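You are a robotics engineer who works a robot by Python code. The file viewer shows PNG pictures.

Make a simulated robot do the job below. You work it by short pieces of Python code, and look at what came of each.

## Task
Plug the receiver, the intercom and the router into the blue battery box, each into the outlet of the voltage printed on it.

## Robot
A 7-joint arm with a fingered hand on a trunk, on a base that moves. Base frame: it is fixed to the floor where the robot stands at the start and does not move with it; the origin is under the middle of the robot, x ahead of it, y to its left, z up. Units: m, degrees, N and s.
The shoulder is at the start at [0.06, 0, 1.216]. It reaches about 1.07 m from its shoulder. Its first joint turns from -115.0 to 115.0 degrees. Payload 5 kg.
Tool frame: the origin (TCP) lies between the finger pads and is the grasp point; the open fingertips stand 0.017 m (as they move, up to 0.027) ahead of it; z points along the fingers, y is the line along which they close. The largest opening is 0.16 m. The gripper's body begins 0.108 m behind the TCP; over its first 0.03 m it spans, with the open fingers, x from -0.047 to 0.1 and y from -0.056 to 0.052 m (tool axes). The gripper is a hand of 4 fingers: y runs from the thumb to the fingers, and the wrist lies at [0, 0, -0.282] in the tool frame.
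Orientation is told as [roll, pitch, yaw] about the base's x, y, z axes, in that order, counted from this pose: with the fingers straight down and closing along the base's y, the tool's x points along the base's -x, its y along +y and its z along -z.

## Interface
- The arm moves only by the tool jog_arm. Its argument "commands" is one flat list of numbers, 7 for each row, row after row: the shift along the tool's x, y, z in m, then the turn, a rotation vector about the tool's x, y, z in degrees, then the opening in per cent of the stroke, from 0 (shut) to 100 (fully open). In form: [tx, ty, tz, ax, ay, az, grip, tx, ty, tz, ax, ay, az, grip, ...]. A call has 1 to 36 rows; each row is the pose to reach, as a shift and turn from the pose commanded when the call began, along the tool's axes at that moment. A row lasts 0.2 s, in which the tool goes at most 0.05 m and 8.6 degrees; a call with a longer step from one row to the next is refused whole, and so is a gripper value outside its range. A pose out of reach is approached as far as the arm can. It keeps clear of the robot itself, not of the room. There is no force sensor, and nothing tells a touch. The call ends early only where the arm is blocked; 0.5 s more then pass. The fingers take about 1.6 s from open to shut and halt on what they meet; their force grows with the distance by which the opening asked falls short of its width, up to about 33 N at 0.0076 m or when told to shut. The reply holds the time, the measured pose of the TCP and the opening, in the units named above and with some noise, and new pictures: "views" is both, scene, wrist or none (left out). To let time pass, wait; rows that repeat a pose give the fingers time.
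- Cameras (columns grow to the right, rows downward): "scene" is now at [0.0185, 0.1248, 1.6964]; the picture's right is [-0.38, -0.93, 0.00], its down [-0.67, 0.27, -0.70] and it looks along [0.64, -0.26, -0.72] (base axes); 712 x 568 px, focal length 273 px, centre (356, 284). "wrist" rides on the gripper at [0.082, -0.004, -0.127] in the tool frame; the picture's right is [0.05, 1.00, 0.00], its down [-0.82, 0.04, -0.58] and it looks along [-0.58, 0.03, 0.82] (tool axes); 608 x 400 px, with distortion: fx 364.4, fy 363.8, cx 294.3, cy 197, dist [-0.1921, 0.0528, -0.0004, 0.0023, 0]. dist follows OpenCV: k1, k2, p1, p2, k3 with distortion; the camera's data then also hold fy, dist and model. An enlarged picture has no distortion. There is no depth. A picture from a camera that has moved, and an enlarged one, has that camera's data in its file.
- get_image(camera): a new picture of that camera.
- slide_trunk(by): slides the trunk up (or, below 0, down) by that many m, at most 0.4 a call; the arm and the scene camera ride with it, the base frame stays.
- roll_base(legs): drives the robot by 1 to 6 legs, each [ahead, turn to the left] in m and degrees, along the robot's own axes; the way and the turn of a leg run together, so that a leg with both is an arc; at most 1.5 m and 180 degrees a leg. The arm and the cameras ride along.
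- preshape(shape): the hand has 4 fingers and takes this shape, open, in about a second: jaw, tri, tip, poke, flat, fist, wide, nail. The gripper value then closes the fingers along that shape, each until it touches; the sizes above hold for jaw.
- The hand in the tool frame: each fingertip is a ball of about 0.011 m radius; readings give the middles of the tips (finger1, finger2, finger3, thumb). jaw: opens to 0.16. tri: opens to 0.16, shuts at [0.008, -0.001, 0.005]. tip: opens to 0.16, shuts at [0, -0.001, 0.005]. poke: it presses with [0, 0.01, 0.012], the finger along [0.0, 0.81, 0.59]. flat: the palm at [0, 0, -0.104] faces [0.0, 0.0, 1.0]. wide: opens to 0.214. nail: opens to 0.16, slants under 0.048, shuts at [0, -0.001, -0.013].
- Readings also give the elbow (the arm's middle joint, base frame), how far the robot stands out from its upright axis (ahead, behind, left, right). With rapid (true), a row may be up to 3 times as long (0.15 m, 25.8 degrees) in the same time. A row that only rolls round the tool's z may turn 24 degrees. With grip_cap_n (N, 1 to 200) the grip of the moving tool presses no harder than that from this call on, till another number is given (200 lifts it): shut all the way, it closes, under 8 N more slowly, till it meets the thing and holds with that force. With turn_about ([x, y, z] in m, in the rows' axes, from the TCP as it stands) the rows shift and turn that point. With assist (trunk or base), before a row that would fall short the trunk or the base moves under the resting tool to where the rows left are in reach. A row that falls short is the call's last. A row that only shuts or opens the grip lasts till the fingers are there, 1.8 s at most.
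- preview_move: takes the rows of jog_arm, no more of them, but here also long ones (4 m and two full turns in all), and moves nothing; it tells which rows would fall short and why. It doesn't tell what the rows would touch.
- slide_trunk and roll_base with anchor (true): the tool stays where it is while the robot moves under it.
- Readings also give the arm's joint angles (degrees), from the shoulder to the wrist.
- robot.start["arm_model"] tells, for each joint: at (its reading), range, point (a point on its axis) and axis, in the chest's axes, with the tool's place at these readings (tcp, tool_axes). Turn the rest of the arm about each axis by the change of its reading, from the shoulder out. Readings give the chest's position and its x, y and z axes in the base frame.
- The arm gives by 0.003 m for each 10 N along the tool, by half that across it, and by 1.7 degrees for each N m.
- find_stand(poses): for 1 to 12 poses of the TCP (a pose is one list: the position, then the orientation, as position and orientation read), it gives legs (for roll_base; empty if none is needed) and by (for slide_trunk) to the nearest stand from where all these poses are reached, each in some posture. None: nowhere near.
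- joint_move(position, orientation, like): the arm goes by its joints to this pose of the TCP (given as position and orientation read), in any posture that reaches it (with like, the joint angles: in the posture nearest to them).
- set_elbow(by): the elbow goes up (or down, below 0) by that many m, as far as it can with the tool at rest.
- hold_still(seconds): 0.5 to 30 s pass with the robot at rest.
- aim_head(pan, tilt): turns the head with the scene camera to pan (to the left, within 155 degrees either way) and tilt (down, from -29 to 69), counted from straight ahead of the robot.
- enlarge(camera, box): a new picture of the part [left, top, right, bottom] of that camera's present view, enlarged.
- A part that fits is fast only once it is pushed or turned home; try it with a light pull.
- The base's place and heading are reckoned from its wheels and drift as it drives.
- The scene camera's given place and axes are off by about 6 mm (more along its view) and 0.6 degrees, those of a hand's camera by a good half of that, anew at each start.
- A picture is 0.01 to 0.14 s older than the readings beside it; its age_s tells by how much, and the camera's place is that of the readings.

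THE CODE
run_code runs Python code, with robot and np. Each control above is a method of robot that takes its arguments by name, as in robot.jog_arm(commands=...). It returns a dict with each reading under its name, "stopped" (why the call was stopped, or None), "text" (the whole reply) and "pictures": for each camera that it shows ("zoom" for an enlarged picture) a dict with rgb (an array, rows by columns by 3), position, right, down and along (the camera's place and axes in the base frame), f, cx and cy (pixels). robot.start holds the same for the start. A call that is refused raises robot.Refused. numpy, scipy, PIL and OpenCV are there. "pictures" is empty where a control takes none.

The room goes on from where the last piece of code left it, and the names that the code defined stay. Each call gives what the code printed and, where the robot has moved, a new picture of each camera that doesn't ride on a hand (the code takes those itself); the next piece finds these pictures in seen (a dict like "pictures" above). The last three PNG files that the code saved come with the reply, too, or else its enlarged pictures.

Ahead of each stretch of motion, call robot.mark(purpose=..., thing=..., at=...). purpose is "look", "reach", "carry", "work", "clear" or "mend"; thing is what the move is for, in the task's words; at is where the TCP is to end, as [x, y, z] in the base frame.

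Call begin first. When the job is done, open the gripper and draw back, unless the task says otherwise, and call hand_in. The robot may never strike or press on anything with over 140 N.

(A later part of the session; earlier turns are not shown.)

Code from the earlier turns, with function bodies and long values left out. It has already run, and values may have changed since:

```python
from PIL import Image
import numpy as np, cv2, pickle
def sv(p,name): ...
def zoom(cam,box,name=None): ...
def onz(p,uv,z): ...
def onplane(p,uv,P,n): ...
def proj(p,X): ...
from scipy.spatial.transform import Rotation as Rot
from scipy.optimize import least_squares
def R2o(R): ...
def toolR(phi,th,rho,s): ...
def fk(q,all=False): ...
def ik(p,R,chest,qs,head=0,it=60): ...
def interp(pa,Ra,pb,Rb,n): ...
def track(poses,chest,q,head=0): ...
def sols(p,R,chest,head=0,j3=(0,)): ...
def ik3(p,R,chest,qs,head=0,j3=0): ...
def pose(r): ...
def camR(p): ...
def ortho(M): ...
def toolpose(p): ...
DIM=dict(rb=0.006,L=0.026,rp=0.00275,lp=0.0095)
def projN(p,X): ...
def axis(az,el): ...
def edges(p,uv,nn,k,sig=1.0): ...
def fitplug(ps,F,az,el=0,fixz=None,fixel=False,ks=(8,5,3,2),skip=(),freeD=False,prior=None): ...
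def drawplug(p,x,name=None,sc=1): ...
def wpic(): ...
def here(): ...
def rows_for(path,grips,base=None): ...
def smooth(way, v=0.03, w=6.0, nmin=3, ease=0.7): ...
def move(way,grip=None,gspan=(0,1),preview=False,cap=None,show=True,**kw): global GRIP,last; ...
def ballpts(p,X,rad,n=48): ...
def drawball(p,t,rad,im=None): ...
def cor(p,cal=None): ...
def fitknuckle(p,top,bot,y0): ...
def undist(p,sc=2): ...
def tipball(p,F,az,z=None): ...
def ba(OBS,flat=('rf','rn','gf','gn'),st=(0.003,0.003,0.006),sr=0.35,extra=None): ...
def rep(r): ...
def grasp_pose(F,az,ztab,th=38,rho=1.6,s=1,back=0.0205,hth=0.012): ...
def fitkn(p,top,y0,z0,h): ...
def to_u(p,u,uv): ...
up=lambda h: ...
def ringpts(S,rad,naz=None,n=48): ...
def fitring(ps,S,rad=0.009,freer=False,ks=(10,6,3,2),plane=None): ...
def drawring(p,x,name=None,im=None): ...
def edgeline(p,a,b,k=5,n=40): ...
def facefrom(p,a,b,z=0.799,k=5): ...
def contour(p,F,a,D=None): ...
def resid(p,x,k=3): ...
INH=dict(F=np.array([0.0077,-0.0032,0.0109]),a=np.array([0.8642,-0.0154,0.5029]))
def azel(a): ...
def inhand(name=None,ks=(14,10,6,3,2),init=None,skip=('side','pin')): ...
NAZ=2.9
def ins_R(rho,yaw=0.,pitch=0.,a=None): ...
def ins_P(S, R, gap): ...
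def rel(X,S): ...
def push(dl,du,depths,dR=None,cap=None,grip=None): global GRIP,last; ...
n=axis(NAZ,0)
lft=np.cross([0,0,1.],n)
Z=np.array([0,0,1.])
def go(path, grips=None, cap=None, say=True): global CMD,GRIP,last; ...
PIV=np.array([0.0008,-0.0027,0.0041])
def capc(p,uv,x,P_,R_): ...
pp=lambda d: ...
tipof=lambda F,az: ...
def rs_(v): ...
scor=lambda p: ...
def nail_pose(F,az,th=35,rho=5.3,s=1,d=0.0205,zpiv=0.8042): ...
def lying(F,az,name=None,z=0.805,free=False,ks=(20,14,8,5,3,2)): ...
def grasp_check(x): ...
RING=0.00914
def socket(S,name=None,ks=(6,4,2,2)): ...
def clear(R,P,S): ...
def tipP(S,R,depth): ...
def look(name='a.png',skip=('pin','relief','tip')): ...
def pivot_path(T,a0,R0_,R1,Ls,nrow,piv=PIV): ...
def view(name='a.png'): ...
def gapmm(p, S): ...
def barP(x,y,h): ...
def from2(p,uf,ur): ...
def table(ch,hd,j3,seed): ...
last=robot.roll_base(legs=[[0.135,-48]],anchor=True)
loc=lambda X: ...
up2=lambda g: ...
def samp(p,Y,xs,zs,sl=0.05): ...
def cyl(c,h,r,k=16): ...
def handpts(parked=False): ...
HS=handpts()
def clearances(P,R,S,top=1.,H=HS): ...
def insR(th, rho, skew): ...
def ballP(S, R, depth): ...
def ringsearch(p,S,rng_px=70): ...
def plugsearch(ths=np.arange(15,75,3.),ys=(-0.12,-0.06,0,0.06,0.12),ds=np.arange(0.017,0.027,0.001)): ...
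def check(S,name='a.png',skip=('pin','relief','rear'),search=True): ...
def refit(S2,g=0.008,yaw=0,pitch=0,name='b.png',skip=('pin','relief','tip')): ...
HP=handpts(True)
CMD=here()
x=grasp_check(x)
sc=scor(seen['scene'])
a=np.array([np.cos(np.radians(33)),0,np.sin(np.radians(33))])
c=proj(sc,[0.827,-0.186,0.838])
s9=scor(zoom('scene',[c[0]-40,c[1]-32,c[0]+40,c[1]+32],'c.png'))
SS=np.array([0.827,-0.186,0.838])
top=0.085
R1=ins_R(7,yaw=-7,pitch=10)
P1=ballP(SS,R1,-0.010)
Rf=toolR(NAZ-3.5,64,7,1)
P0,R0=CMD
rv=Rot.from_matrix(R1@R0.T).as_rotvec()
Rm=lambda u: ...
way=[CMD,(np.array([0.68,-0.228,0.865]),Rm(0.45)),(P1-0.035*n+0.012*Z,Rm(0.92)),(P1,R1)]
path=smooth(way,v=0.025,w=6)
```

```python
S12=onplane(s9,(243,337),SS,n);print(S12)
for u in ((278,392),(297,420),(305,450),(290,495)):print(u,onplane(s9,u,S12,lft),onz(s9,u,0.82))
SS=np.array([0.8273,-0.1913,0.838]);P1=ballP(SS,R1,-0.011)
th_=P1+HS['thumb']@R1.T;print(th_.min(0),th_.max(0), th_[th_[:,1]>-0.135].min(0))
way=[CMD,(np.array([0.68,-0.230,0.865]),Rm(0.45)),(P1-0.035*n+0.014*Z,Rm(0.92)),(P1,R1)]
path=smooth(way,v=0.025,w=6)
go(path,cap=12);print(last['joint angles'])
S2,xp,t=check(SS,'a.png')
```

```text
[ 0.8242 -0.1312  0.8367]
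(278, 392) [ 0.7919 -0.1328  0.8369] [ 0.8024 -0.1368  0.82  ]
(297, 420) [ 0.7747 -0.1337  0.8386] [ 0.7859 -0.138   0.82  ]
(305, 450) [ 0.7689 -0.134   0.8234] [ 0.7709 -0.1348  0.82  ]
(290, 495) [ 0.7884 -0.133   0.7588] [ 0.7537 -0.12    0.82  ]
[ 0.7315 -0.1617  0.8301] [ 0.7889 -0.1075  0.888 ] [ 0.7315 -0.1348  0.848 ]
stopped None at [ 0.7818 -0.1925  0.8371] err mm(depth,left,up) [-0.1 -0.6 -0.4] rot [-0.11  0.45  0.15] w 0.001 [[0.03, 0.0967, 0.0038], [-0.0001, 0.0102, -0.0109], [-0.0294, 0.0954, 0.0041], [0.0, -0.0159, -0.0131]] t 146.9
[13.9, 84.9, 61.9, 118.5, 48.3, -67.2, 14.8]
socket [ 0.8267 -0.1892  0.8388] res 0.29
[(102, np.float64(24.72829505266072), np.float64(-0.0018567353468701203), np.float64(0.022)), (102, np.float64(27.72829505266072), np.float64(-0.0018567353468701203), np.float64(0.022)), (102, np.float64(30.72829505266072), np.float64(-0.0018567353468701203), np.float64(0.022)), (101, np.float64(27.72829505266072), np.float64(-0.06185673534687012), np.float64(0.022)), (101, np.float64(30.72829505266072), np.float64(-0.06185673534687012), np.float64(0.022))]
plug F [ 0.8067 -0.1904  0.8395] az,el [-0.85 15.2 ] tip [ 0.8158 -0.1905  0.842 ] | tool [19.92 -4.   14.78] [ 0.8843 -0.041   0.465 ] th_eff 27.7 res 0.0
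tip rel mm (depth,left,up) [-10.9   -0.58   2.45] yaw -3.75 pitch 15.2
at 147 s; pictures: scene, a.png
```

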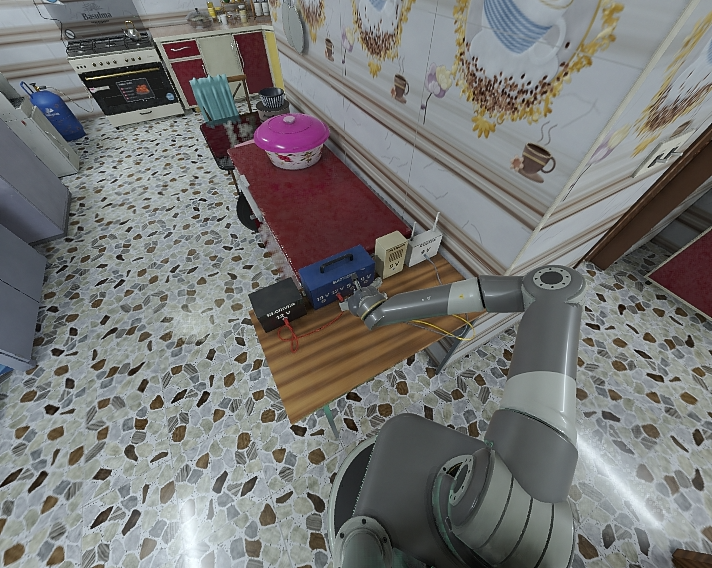

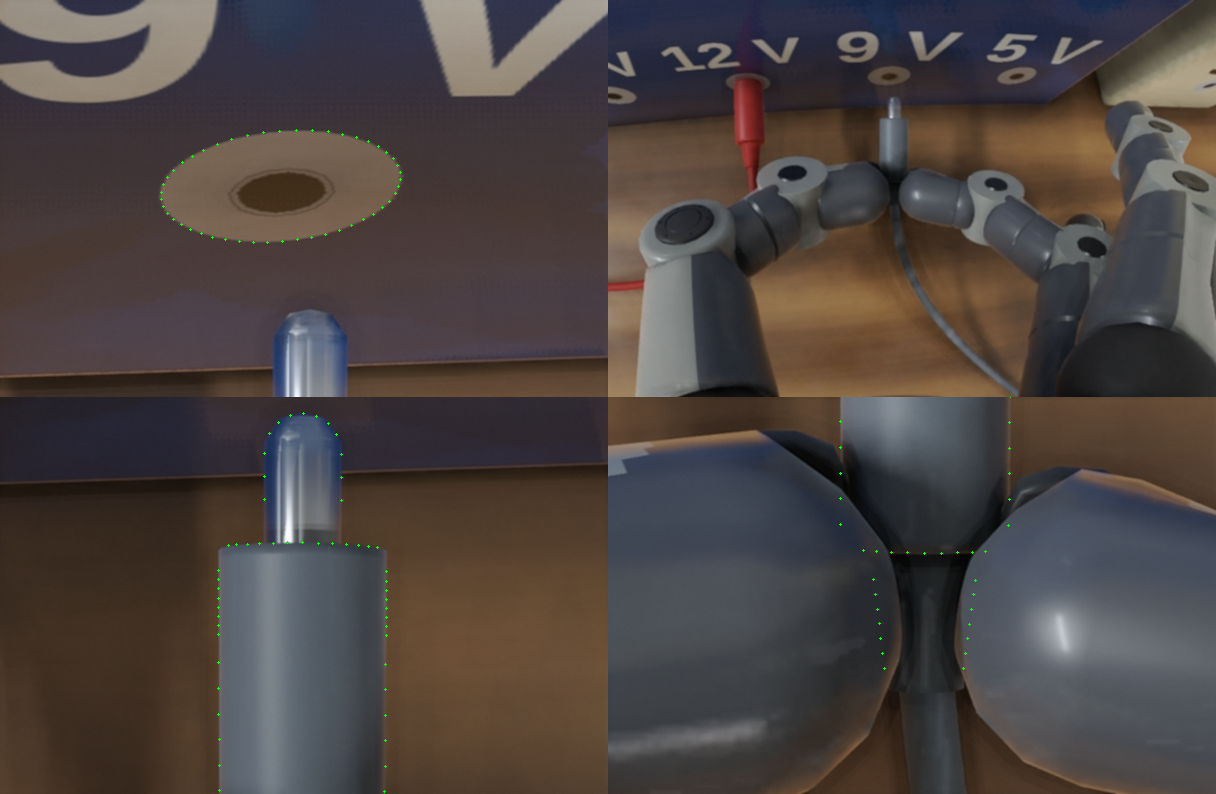

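```python
SS=S2.copy();SS[2]=0.8385
robot.mark(purpose='work',thing='grey plug into the 9 V outlet',at=[0.803,-0.189,0.839])
R1=ins_R(7,yaw=-3,pitch=11);P1=ballP(SS,R1,-0.003)
print(clearances(ballP(SS,R1,0.0022),R1,SS,top))
CMD=here();go(smooth([CMD,(P1,R1)],v=0.003,w=2))
S2,xp,t=check(SS,'a.png')
sc=scor(seen['scene']);c=proj(sc,SS-0.01*n);s=scor(zoom('scene',[c[0]-15,c[1]-12,c[0]+15,c[1]+12],'b.png'))
```

```text
{'table': 15.6, 'right': 108.3, 'face': 6.7, 'over': -6.7}
stopped None at [ 0.7912 -0.1895  0.8356] err mm(depth,left,up) [ 1.9  2.3 -1. ] rot [ 0.34 -0.51 -0.06] w 0.001 [[0.03, 0.0967, 0.0038], [-0.0001, 0.0102, -0.0109], [-0.0294, 0.0954, 0.0041], [0.0, -0.0159, -0.0131]] t 147.8
socket [ 0.828  -0.1877  0.8379] res 0.31
[(94, np.float64(30.737300611604546), np.float64(-0.04101354409478523), np.float64(0.022)), (93, np.float64(27.737300611604546), np.float64(-0.04101354409478523), np.float64(0.022)), (93, np.float64(33.737300611604546), np.float64(-0.04101354409478523), np.float64(0.022)), (93, np.float64(24.737300611604546), np.float64(-0.04101354409478523), np.float64(0.022)), (90, np.float64(21.737300611604546), np.float64(-0.04101354409478523), np.float64(0.022))]
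plug F [ 0.8161 -0.187   0.8368] az,el [-0.03 11.3 ] tip [ 0.8253 -0.187   0.8387] | tool [20.05 -4.07 14.43] [ 0.8827 -0.0449  0.4678] th_eff 27.9 res 0.0
tip rel mm (depth,left,up) [-2.56  1.    0.2 ] yaw -2.93 pitch 11.3
at 148 s; pictures: scene, a.png, b.png
```

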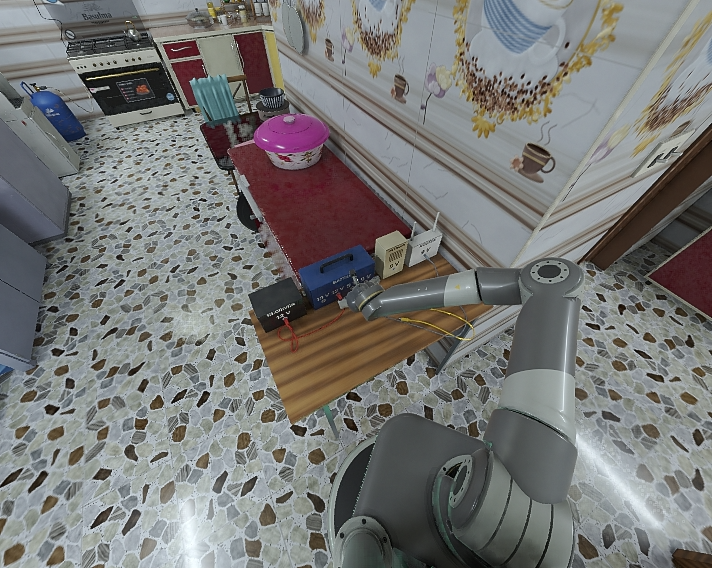

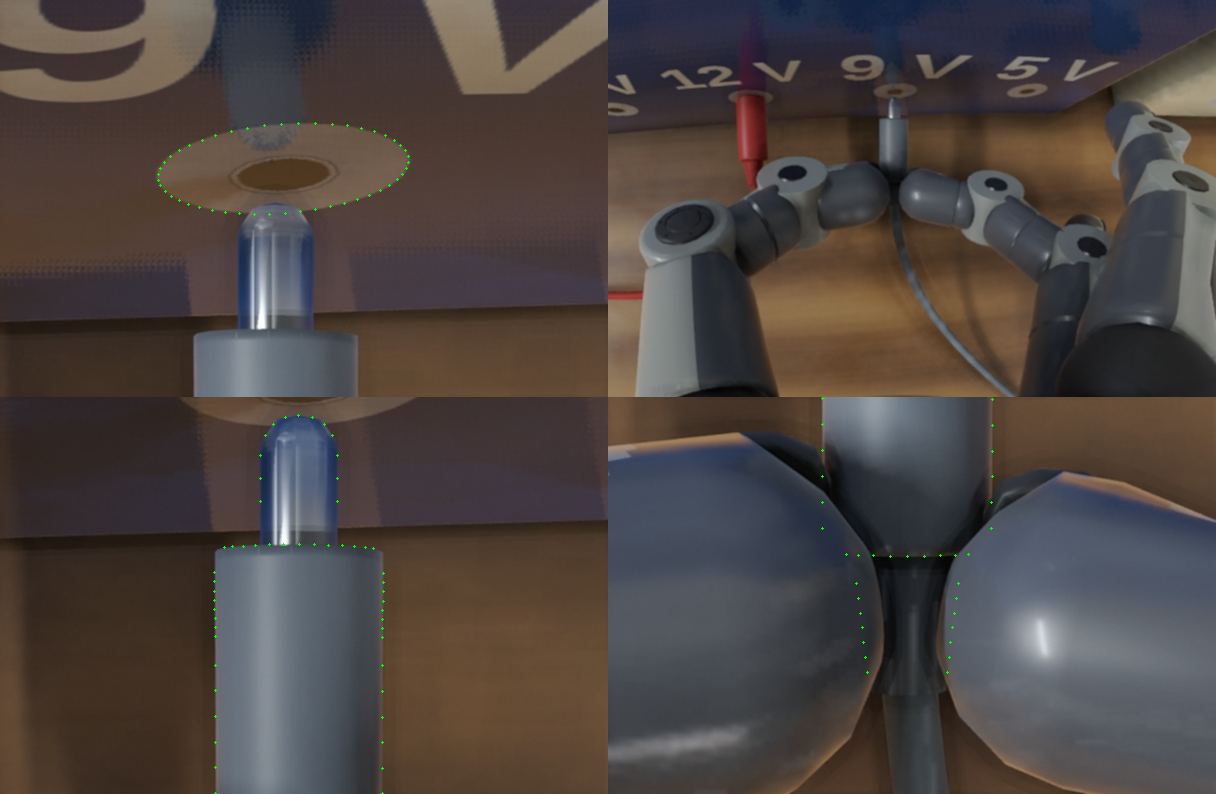

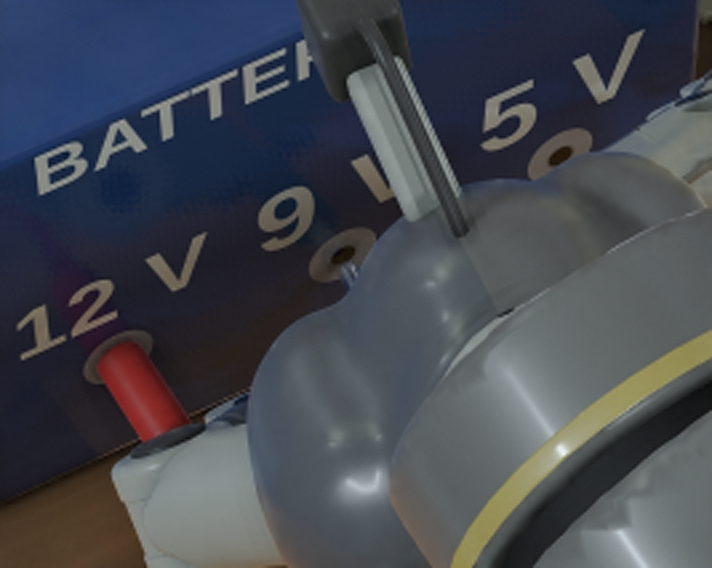

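```python
P0,R0=CMD
go(smooth([CMD,(P0-0.0011*lft+0.0018*n,R0),(P0-0.0012*lft+0.0055*n,R0)],v=0.002))
S2,xp,t=check(SS,'a.png',search=False,skip=('pin','relief','tip'))
```

```text
stopped None at [ 0.7952 -0.1929  0.8351] err mm(depth,left,up) [ 0.2  0.  -1.5] rot [ 0.21 -0.56 -0.07] w 0.0001 [[0.0301, 0.0959, 0.0047], [0.0003, 0.006, -0.0141], [-0.0293, 0.0958, 0.0049], [0.0, -0.0129, -0.0155]] t 149.1
socket [ 0.8267 -0.1884  0.8367] res 0.26
plug F [ 0.8219 -0.1899  0.8348] az,el [17.19 22.75] tip [ 0.8303 -0.1873  0.8385] | tool [20.51 -4.78 16.69] [ 0.9306 -0.2883  0.2254] th_eff 13.6 res 0.0
tip rel mm (depth,left,up) [3.9 0.3 0.7] yaw 14.29 pitch 22.75
at 149 s; pictures: scene, a.png
```

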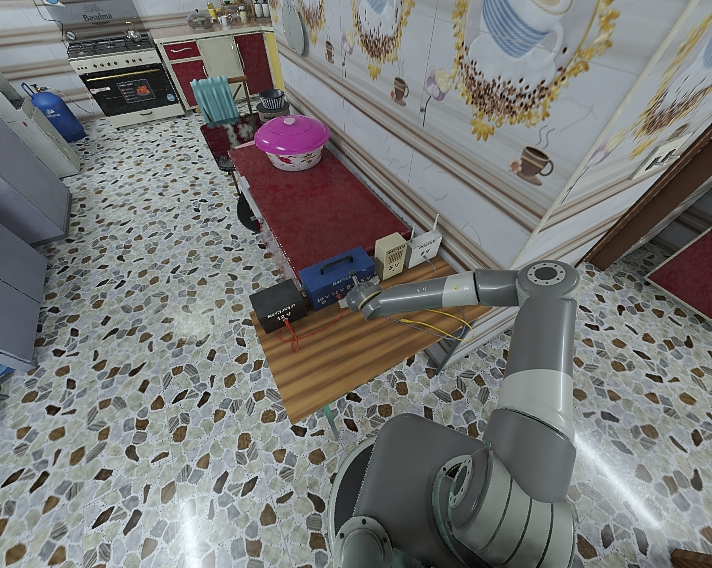

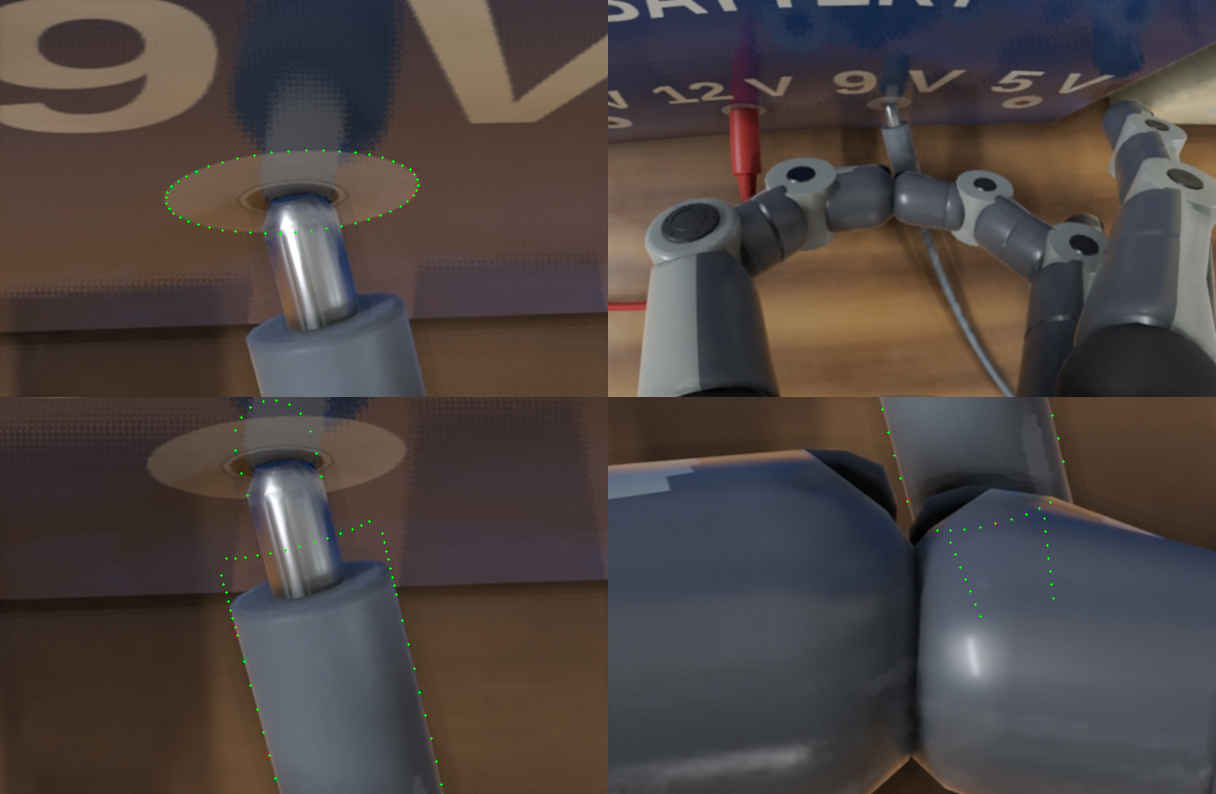

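```python
w=wpic();c=proj(w,SS-0.02*n)
pA=cor(zoom('wrist',[c[0]-60,c[1]-50,c[0]+60,c[1]+29]))
pB=cor(zoom('wrist',[c[0]-100,c[1]+10,c[0]+200,c[1]+207]))
L=cv2.GaussianBlur(cv2.cvtColor(pA['rgb'],cv2.COLOR_RGB2LAB).astype(float),(0,0),1.0);H,W=L.shape[:2]
g=lambda u:L[np.clip(u[:,1],0,H-1).astype(int),np.clip(u[:,0],0,W-1).astype(int)]
out=[]
for pit in range(15,56,4):
  for yw in range(6,26,3):
    a=axis(NAZ+yw,pit)
    for dp in (-0.001,0,0.001,0.002):
      for dl in (-0.0007,0,0.0007):
        for dz in (-0.001,0,0.001):
          T=S2+(dp-DIM['rp'])*n+dl*lft+dz*Z;F=T-(DIM['lp']-DIM['rp'])*a
          X,N,Lb=contour(pA,F,a);e=g(projN(pA,X-0.0004*N))-g(projN(pA,X+0.0004*N))
          sc_=sum(wt*np.linalg.norm(e[Lb==k],axis=1).clip(0,30).mean() for k,wt in (('sidef',1),('front',1),('pin',0.7)))
          out.append((sc_,pit,yw,dp,dl,dz,F,a))
out.sort(key=lambda o:-o[0]);print([(round(o[0]),)+o[1:6] for o in out[:8]])
F,a=out[0][6:];xp,e=fitplug([pA],F,*azel(a),ks=(4,3,2),skip=('relief','rear','side','tip'));print(xp)
a=axis(xp[3],xp[4]);print('ball',rel(xp[:3]+0.0067*a,S2)*1e3,'rear',rel(xp[:3]-0.026*a,S2)*1e3)
P_,R_=here();print('piv',rel(P_+R_@PIV,S2)*1e3)
Image.fromarray(np.hstack([drawplug(pA,xp),drawplug(pB,xp)[:pA['rgb'].shape[0]]]) if pB['rgb'].shape[0]>=pA['rgb'].shape[0] else drawplug(pA,xp)).save('a.png');sv(pB,'c.png')
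sc=scor(seen['scene']);c=proj(sc,SS-0.05*n-0.08*lft);s=scor(zoom('scene',[c[0]-60,c[1]-48,c[0]+60,c[1]+48],'b.png'))
```

```text
[(69, 19, 12, 0.002, -0.0007, -0.001), (68, 23, 12, 0.002, -0.0007, -0.001), (66, 23, 15, 0.001, -0.0007, -0.001), (66, 15, 9, 0.001, -0.0007, 0.001), (66, 15, 12, 0, -0.0007, 0), (66, 15, 12, 0.001, -0.0007, 0), (65, 35, 21, 0.001, 0, 0), (65, 19, 12, 0, -0.0007, 0.001)]
[ 0.8195 -0.1906  0.8341 16.568  18.8462  0.006   0.0259  0.0027  0.0095]
ball [-1.1279 -0.2984 -0.4129] rear [-31.1984  -7.611  -10.976 ]
piv [-28.1715  -0.8472  -4.5356]
at 149 s; pictures: a.png, c.png, b.png
```

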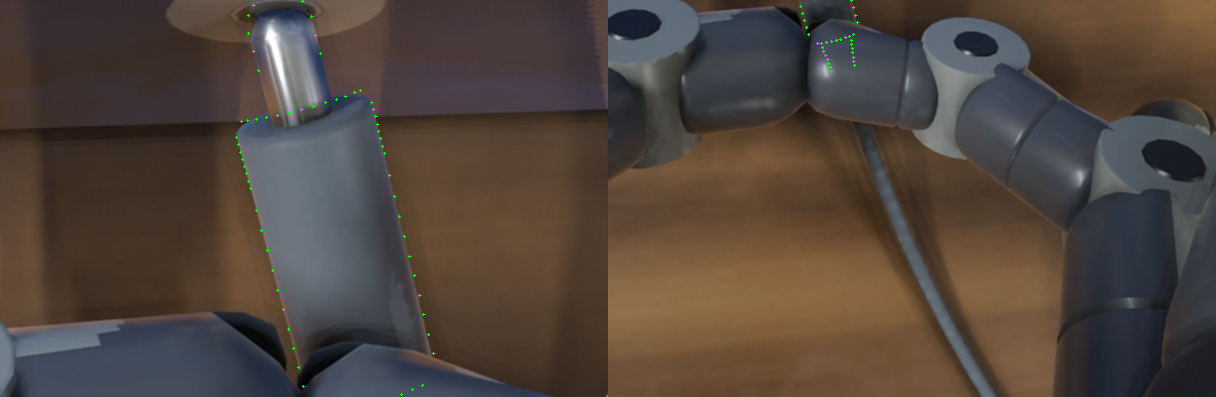

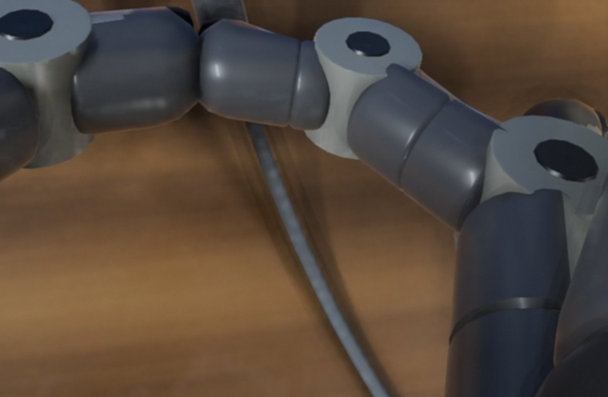

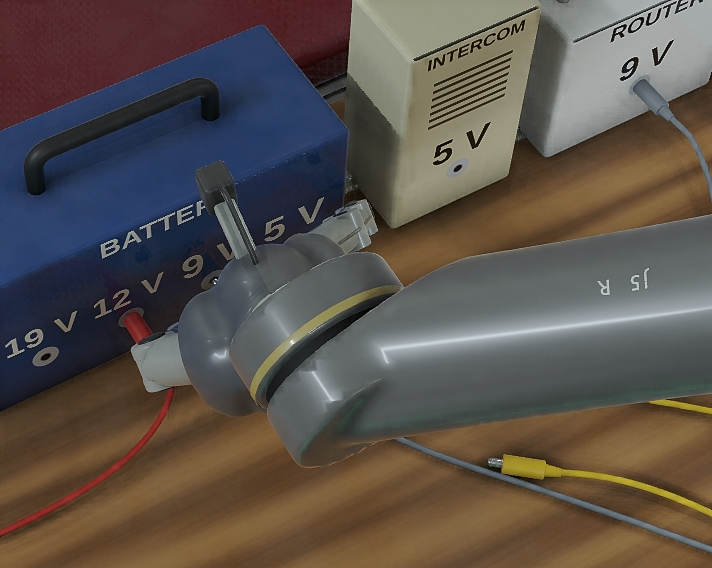

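```python
c=proj(w,SS-0.012*n);pC=cor(zoom('wrist',[c[0]-45,c[1]-28,c[0]+55,c[1]+38]))
im=cv2.convertScaleAbs(pC['rgb'],alpha=2.0,beta=-40);im=cv2.resize(im,None,fx=2,fy=2,interpolation=cv2.INTER_CUBIC);Image.fromarray(im).save('a.png')
```

```text
at 149 s; pictures: a.png
```

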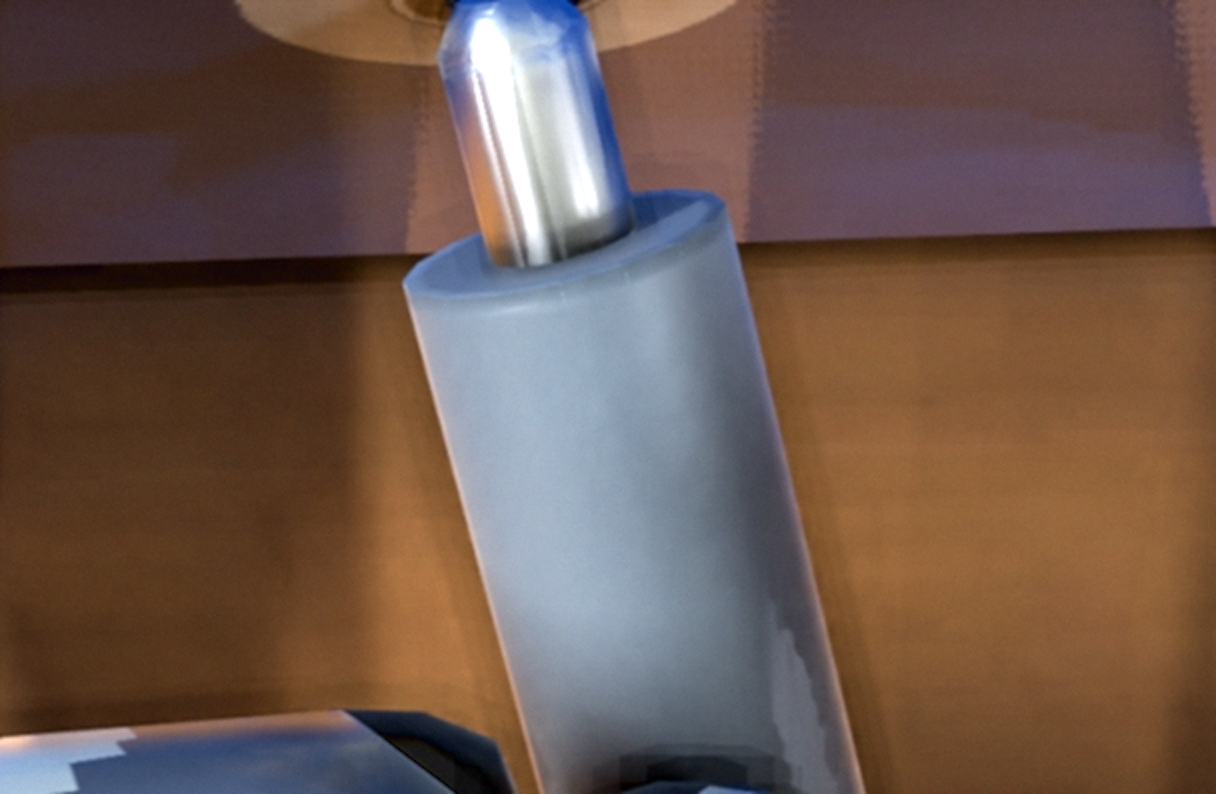

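```python
rim=np.array([(404,285),(726,205),(450,299),(520,297),(600,274),(680,240),(440,250),(480,233),(640,192),(690,190)])/2-0.25
sl=np.array([(440,410),(490,595),(535,780)])/2-0.25;sr=np.array([(760,340),(805,540),(860,785)])/2-0.25
pl=np.array([(445,90),(485,245)])/2-0.25;pr=np.array([(601,70),(632,205)])/2-0.25
def segd(u,A,B):
    d=(B-A)/np.linalg.norm(B-A);return (u-A)@np.array([-d[1],d[0]])
def res(x):
    F=x[:3]*1e-3+S2;a=axis(x[3],x[4]);C=np.array(pC['position']);v=C-F;vp=v-(v@a)*a;d=np.linalg.norm(vp);e1=vp/d;e2=np.cross(a,e1)
    an=np.linspace(0,2*np.pi,1500);U=projN(pC,F+0.00595*(np.cos(an)[:,None]*e1+np.sin(an)[:,None]*e2))
    o=[np.linalg.norm(U-u,axis=1).min() for u in rim]
    for r_,sets,t0,t1 in ((0.006,(sl,sr),0,-0.02),(0.00275,(pl,pr),0,0.006)):
        ls=[]
        for sg in (1,-1):
            c=r_/d;nn=c*e1+sg*np.sqrt(1-c*c)*e2;ls.append(projN(pC,np.array([F+t0*a+r_*nn,F+t1*a+r_*nn])))
        ls.sort(key=lambda l:l[0,0])
        for l,st in zip(ls,sets):o+=list(segd(st,*l))
    return np.array(o)
so=least_squares(res,[-7,-2,-4,20,33],diff_step=1e-2);print(so.x,np.abs(so.fun).round(1))
Fh=so.x[:3]*1e-3+S2;ah=axis(so.x[3],so.x[4])
for k in (0.0067,0,-0.019,-0.026,-0.035):print(k,(rel(Fh+k*ah,S2)*1e3).round(1))
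print('piv',rel(P_+R_@PIV,S2)*1e3)
```

```text
[-8.0691 -2.6786 -4.1484 17.7689 25.876 ] [0.8 0.8 0.4 1.9 0.2 1.7 0.3 0.4 0.1 0.1 1.1 1.2 1.  1.2 0.3 0.9 0.6 0.7
 0.3 0.6]
0.0067 [-2.4 -0.7 -1.2]
0 [-8.2 -2.3 -4.1]
-0.019 [-24.7  -6.7 -12.4]
-0.026 [-30.8  -8.3 -15.5]
-0.035 [-38.6 -10.3 -19.4]
piv [-28.1715  -0.8472  -4.5356]
at 149 s; pictures: none, as the robot has not moved
```

```python
def insR2(th,rho,skew): return insR(th,rho,skew)
Rr=insR(50,19,5);print('mismatch',np.degrees(np.arcsin(ah@Rr[:,1])),'th_eff',np.degrees(np.arctan2(ah@Rr[:,2],ah@Rr[:,0])))
PD=np.array([0.0,-0.002,0.0015])
Gr=Fh-0.0205*ah;Pr=Gr-Rr@PD
print(Pr,clearances(Pr,Rr,S2,1),clearances(Pr,Rr,S2,1,HP))
th_=Pr+(HS['thumb']-[0,0.008,0])@Rr.T;m=np.abs(th_[:,1]+0.131)<0.006;print(th_[m].min(0))
Ph=Pr-0.0125*Rr[:,2]+0.003*Z
print('hover piv',rel(Ph+Rr@PIV,S2)*1e3)
robot.mark(purpose='mend',thing='grey plug that slipped at the 9 V outlet',at=list(map(float,Pr)))
CMD=here();P0,R0=CMD
path=smooth([CMD,(P0+0.005*Z-0.002*n,R0),(Ph,Rr)],v=0.004,w=4)
print(len(path));print([(rel(p_+R@PIV,S2)*1e3).round(1) for p_,R in path])
```

```text
mismatch -8.72646533068641 th_eff 20.427269461700757
[ 0.7998 -0.1983  0.8251] {'table': 7.8, 'right': 117.2, 'face': 2.6, 'over': -2.6} {'table': 7.8, 'right': 138.4, 'face': 19.5, 'over': -19.5}
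[ 0.742  -0.137   0.8147]
hover piv [-33.0031  -3.4867  -3.9264]
7
[array([-29. ,  -0.8,  -2.2]), array([-30.1,  -0.8,   0.5]), array([-31.1,  -1.1,   0.5]), array([-32. ,  -1.7,   0.1]), array([-32.6,  -2.4,  -1. ]), array([-32.9,  -3. ,  -2.6]), array([-33. ,  -3.5,  -3.9])]
at 149 s; pictures: none, as the robot has not moved
```

```python
Rr=insR(48,17,5);Pr=Gr-Rr@PD;Ph=Pr-0.0125*Rr[:,2]+0.003*Z
print(clearances(Pr,Rr,S2,1))
path=smooth([CMD,(P0+0.005*Z-0.002*n,R0),(Ph,Rr)],v=0.004,w=4)
gs=[0,4]+[16]*(len(path)-2)
go(path,gs,cap=8)
S3,_=socket(SS)
w=wpic();c=proj(w,SS-0.02*n);pA=cor(zoom('wrist',[c[0]-70,c[1]-48,c[0]+80,c[1]+51]))
xh,e=fitplug([pA],Fh+(S3-S2),*azel(ah),ks=(8,5,3,2),skip=('front','tip'));print(xh,e)
Image.fromarray(np.hstack([drawplug(pA,xh),w['rgb'][:drawplug(pA,xh).shape[0]]]) if pA['rgb'].shape[0]<=400 else drawplug(pA,xh)).save('a.png');sv(pA,'b.png')
```

```text
{'table': 9.8, 'right': 117.3, 'face': 1.9, 'over': -1.9}
stopped None at [ 0.7903 -0.1938  0.8381] err mm(depth,left,up) [-0.1  1.7  2.3] rot [0.26 0.2  0.05] w 0.0246 [[0.0299, 0.1249, -0.0156], [-0.0002, 0.022, -0.0108], [-0.03, 0.1248, -0.0156], [0.0, -0.0247, -0.0135]] t 150.6
socket [ 0.8266 -0.1881  0.8386] res 0.27
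[ 0.8185 -0.1906  0.835  16.7519 23.1383  0.006   0.0259  0.0027  0.0095] 0.030704838716380176
at 151 s; pictures: scene, a.png, b.png
```

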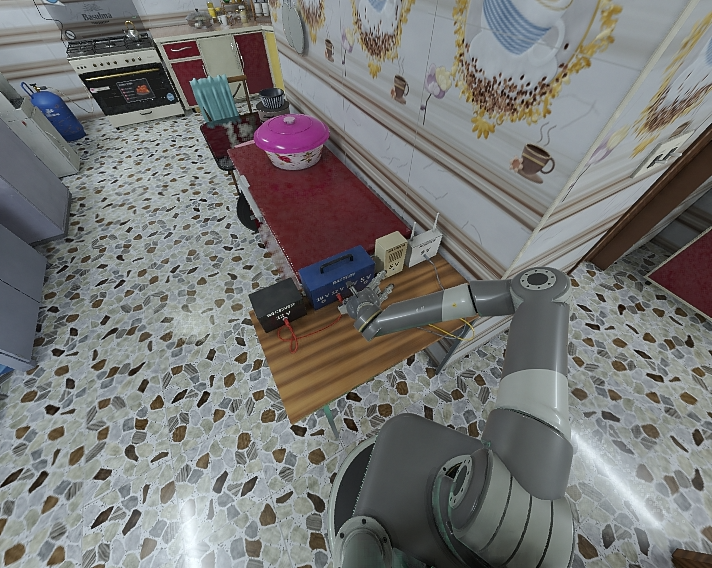

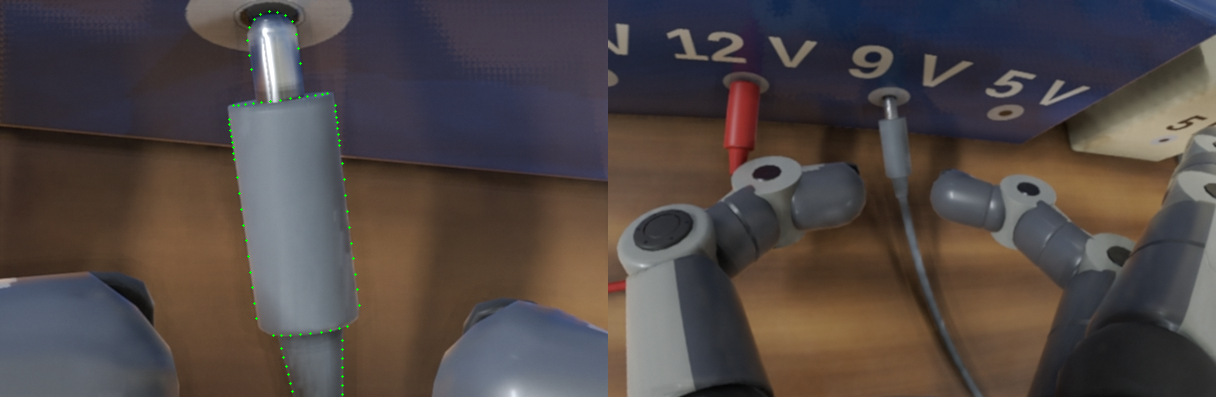

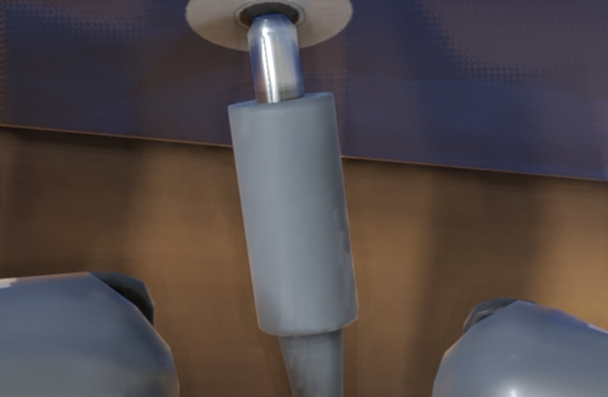

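```python
Fh=xh[:3];ah=axis(xh[3],xh[4]+1);Gr=Fh-0.0202*ah;Pr=Gr-Rr@PD
print(clearances(Pr,Rr,S3,1))
CMD=here();go(smooth([CMD,(Pr,Rr)],v=0.004))
def hang(Fh,ah):
    w=wpic();c=proj(w,Fh-0.012*ah);pA=cor(zoom('wrist',[c[0]-80,c[1]-54,c[0]+80,c[1]+51]))
    xh,e=fitplug([pA],Fh,*azel(ah),ks=(10,6,3,2),skip=('front','tip'));P_,R_=toolpose(w)
    Ft=R_.T@(xh[:3]-P_);at=R_.T@axis(xh[3],xh[4]);d=(Ft-PD)@at
    print(xh[:5],'d',d,'axis point in tool',((Ft-d*at)*1e3).round(1),at)
    Image.fromarray(np.hstack([drawplug(pA,xh)[:397],w['rgb'][:397]])).save('a.png');return xh
xh=hang(Fh,ah)
```

```text
{'table': 12.9, 'right': 116.7, 'face': 1.9, 'over': -1.9}
stopped None at [ 0.7967 -0.1971  0.8285] err mm(depth,left,up) [-3.   0.5  0.2] rot [0.04 0.   0.42] w 0.0251 [[0.0299, 0.1249, -0.0156], [-0.0002, 0.022, -0.0108], [-0.03, 0.1248, -0.0156], [0.0002, -0.0262, -0.0139]] t 151.8
[ 0.8192 -0.19    0.834  16.1555 21.6911] d 0.023058911750564872 axis point in tool [-0.7 -2.1  3. ] [ 0.9061 -0.1682  0.3881]
at 152 s; pictures: scene, a.png
```

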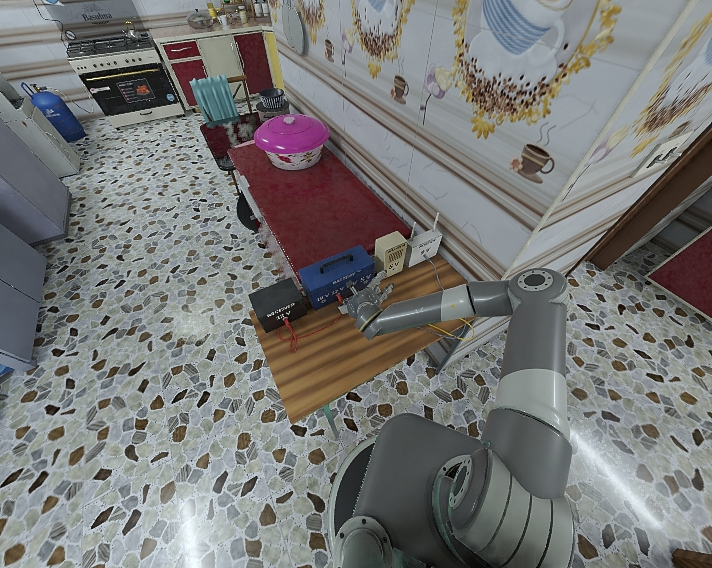

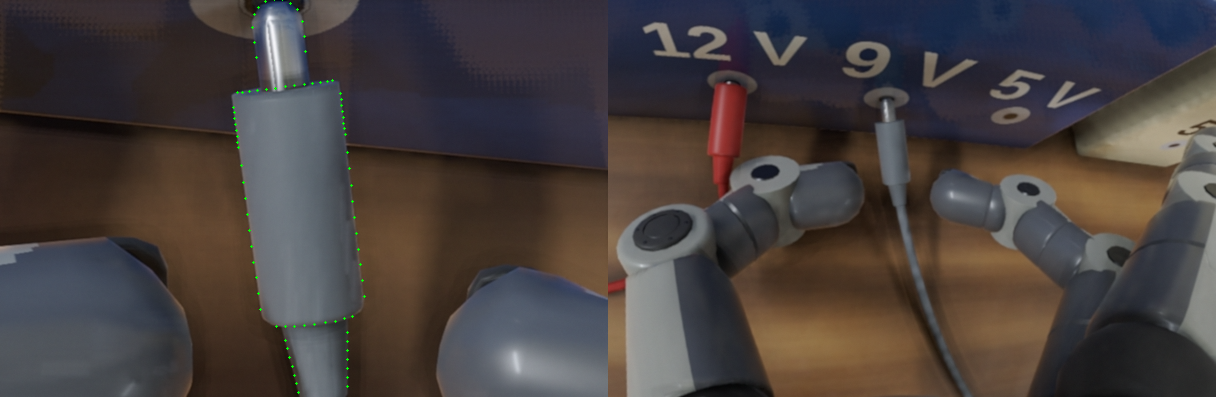

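```python
w=wpic();c=proj(w,S12-0.01*n);print(c)
p=zoom('wrist',[75,62,175,128],'a.png');q=zoom('wrist',[60,130,200,222],'b.png')
```

```text
[132.1297 113.688 ]
at 152 s; pictures: a.png, b.png
```

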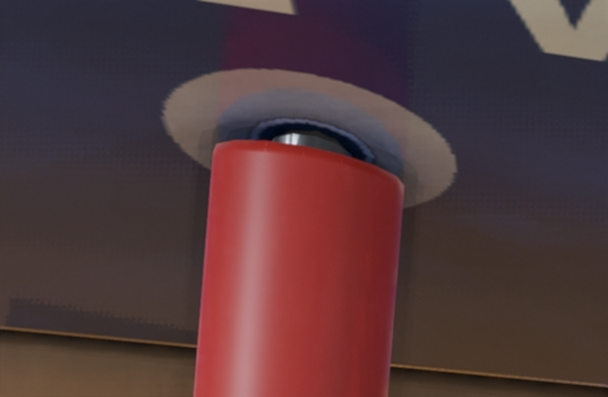

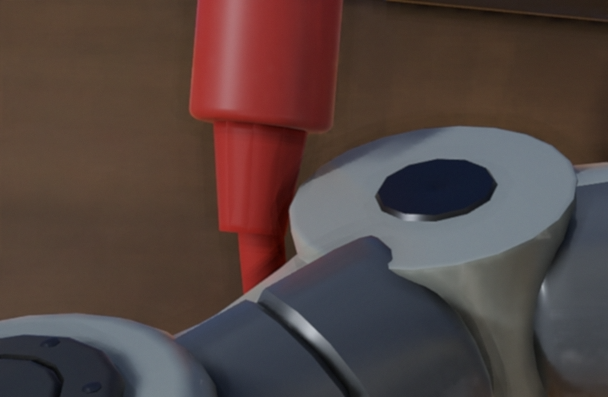

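```python
pr_=cor(p);x12,e=fitring([pr_],ringsearch(pr_,S3+0.06*lft),rad=RING,ks=(6,4,2));print(x12[:3],rel(x12[:3],S3))
pq=cor(zoom('wrist',[30,70,230,202]))
best=[]
for g_ in (0.001,0.002,0.003):
  for el in (0,5,10,15):
    xr,e=fitplug([pr_,pq],x12[:3]-g_*n,NAZ,el,ks=(8,5,3,2),skip=('pin','tip'));best.append((e,xr));
for e,xr in best:print(round(e,3),(rel(xr[:3],x12[:3])*1e3).round(1),xr[3:5].round(1))
xr=best[5][1];Image.fromarray(np.hstack([drawplug(pr_,xr)[:397],drawplug(pq,xr)[:397]])).save('a.png')
sc=scor(seen['scene']);c=proj(sc,S12-0.03*n);s=scor(zoom('scene',[c[0]-20,c[1]-16,c[0]+20,c[1]+16],'b.png'))
```

```text
[ 0.8246 -0.1272  0.8372] [ 0.0011  0.0609 -0.0015]
0.008 [-0.5  0.1 -0. ] [ 0.7 12. ]
0.016 [-0.5  0.1 -0.1] [ 0.7 11.7]
0.016 [-0.6  0.1 -0.1] [ 0.7 11.6]
0.034 [-1.9  0.1  0. ] [ 0.2 14.5]
0.045 [-0.5  0.1 -0.2] [ 0.7 11.4]
0.043 [-1.9  0.1  0. ] [ 0.1 14.7]
0.021 [-1.9  0.1  0. ] [ 0.1 14.6]
0.021 [-1.9  0.1  0.1] [ 0.1 14.8]
0.024 [-1.9  0.1  0.1] [ 0.1 14.8]
0.027 [-1.9  0.1  0.1] [ 0.1 14.8]
0.024 [-1.9  0.1  0.1] [ 0.1 14.9]
0.029 [-2.5  0.3 -1. ] [ 1.1 10. ]
at 152 s; pictures: a.png, b.png
```

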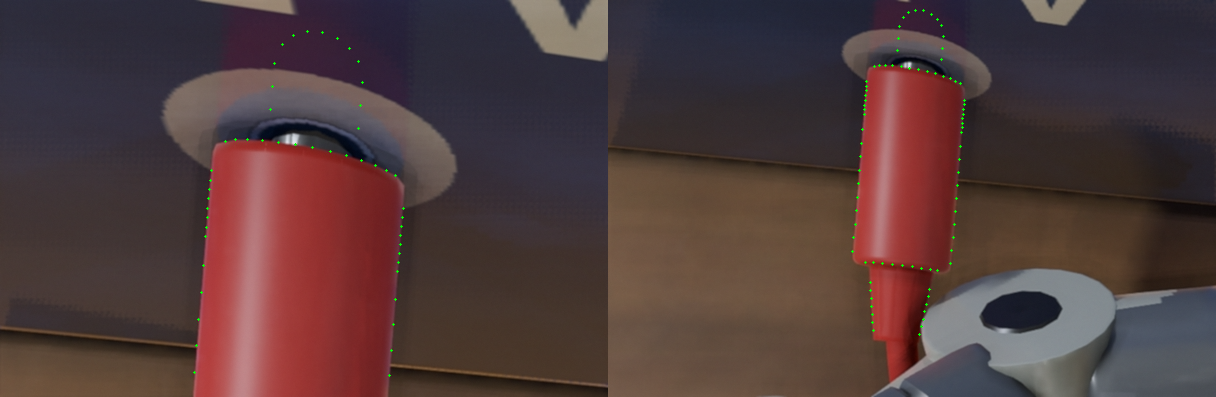

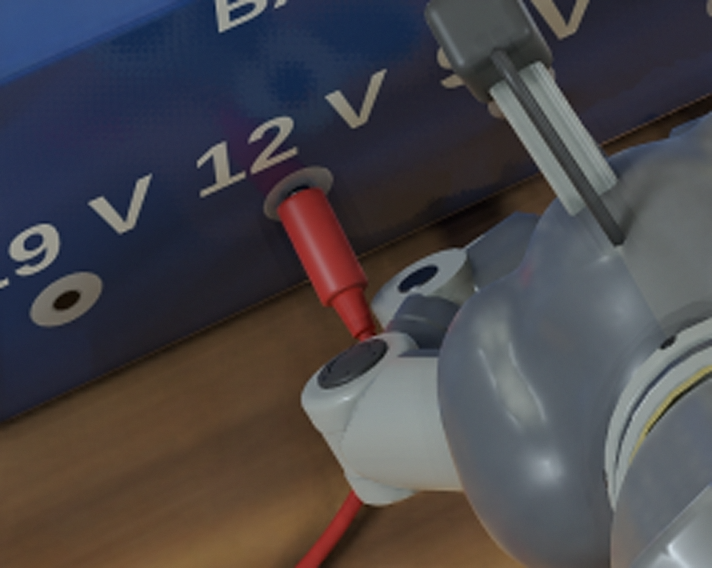

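```python
G=CMD[0]+CMD[1]@PD;Rr=insR(48,10,5);Pr=G-Rr@PD-0.0007*n
print(clearances(Pr,Rr,S3,1))
path=smooth([CMD,(Pr,Rr)],w=2.5)
go(path,list(np.linspace(16,13,len(path))))
xh=hang(xh[:3],axis(xh[3],xh[4]))
p=zoom('wrist',[60,62,200,154],'b.png')
```

```text
{'table': 10.0, 'right': 116.7, 'face': 2.6, 'over': -2.6}
stopped None at [ 0.7977 -0.1983  0.8267] err mm(depth,left,up) [-1.3 -0.6 -1.4] rot [-0.44 -0.22 -0.01] w 0.0192 [[0.0304, 0.1214, -0.0124], [0.0, 0.0181, -0.0129], [-0.0299, 0.1215, -0.0114], [0.0003, -0.0217, -0.0148]] t 153.0
[ 0.8162 -0.1908  0.8299 11.8068 -1.2931] d 0.01799819689392742 axis point in tool [ 3.7 -3.2 -2.3] [ 0.6511 -0.2426  0.7192]
at 153 s; pictures: scene, a.png, b.png
```

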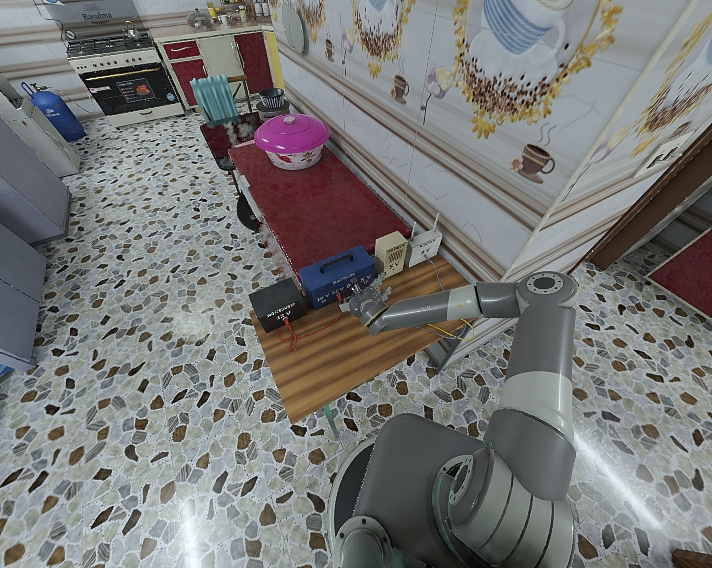

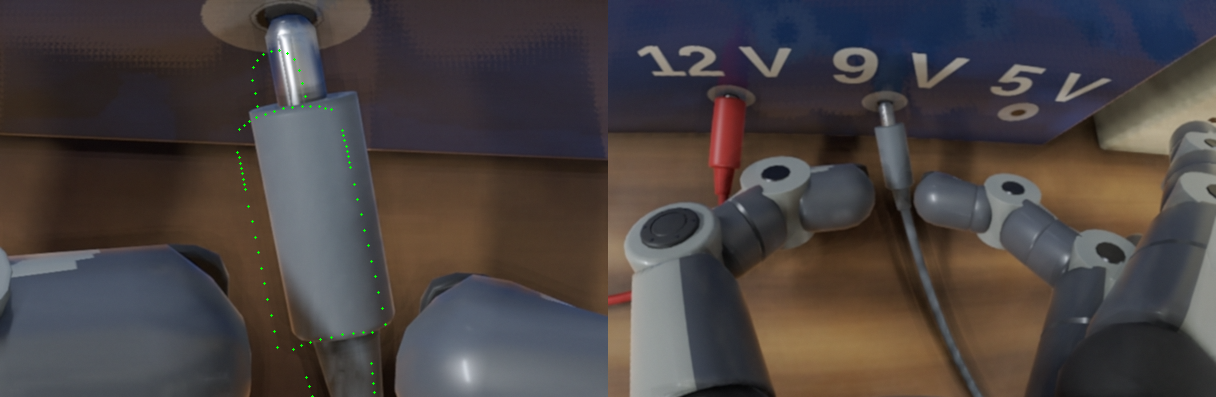

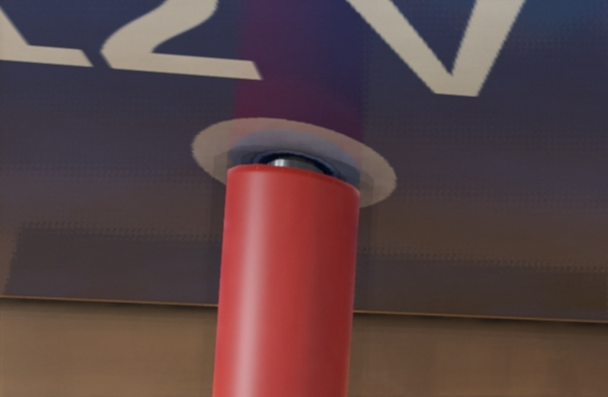

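```python
S4,_=socket(SS)
xh=hang(S4+np.array([-0.0081,-0.0025,-0.0037]),axis(16.7,23.5))
```

```text
socket [ 0.8259 -0.1892  0.8379] res 0.27
[ 0.8176 -0.1915  0.8351 16.6251 22.1499] d 0.0216624362952361 axis point in tool [ 0.8 -1.1  0.2] [ 0.8949 -0.2264  0.3846]
at 153 s; pictures: a.png
```

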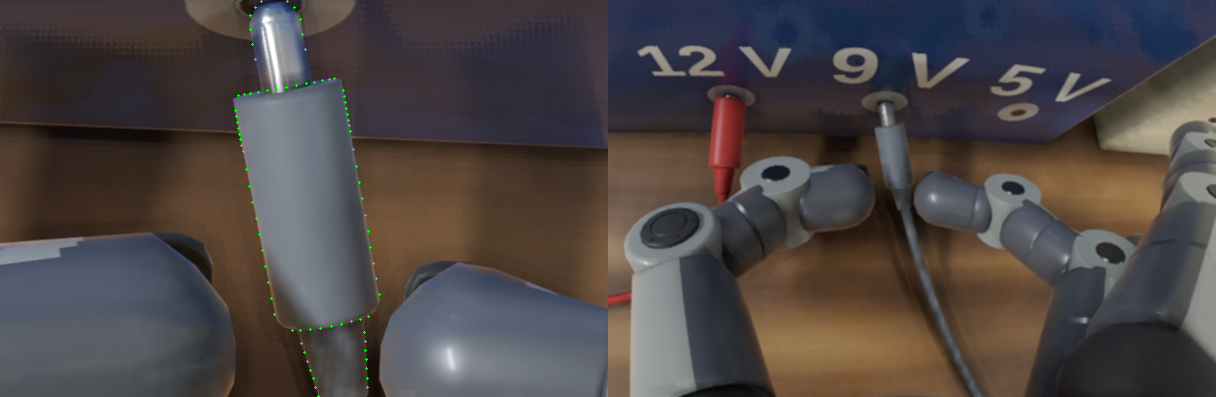

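```python
go([CMD],[0],cap=7)
S4,_=socket(SS)
def plugfull(S2,name='a.png',ths=np.arange(12,72,3.),ys=(-0.24,-0.18,-0.12,-0.06,0,0.06,0.12)):
    plugsearch(ths=ths,ys=ys)
    xp,ps=inhand(skip=('pin','relief','rear','front'),ks=(10,6,3,2));a=axis(xp[3],xp[4]);P_,R_=here()
    t=rel(xp[:3]+(DIM['lp']-DIM['rp'])*a+DIM['rp']*n,S2);d=(INH['F']-PIV)@INH['a']
    print('tip rel',(t*1e3).round(2),'yaw',round(xp[3]-NAZ,1),'pitch',round(xp[4],1),'d',round(d*1e3,1),'axis pt',((INH['F']-d*INH['a'])*1e3).round(1))
    w=wpic();c=proj(w,xp[:3]);p=zoom('wrist',[c[0]-50,c[1]-36,c[0]+50,c[1]+30])
    Image.fromarray(np.vstack([np.hstack([p['rgb'],w['rgb'][:397]]),np.hstack([drawplug(q,xp) for q in ps])])).save(name);return xp
xp=plugfull(S4)
```

```text
stopped None at [ 0.7978 -0.1985  0.8266] err mm(depth,left,up) [-1.2 -0.8 -1.5] rot [-0.45 -0.19 -0.23] w 0.0021 [[0.0293, 0.112, -0.0053], [-0.0003, 0.0115, -0.0113], [-0.0306, 0.1119, -0.0054], [-0.0002, -0.0164, -0.0142]] t 154.5
socket [ 0.8259 -0.1891  0.8379] res 0.39
[(112, np.float64(15.0), -0.18, np.float64(0.021)), (109, np.float64(12.0), -0.18, np.float64(0.021)), (108, np.float64(18.0), -0.18, np.float64(0.021)), (107, np.float64(33.0), -0.18, np.float64(0.02)), (105, np.float64(30.0), -0.18, np.float64(0.02))]
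plug F [ 0.8184 -0.191   0.8354] az,el [19.11 37.14] tip [ 0.8256 -0.1885  0.8411] | tool [21.02 -6.64  8.65] [ 0.9743 -0.179   0.1368] th_eff 8.0 res 0.0
tip rel [ 0.32 -0.03  1.54] yaw 16.2 pitch 37.1 d 21.0 axis pt [ 0.5 -2.9  5.8]
at 154 s; pictures: scene, a.png
```

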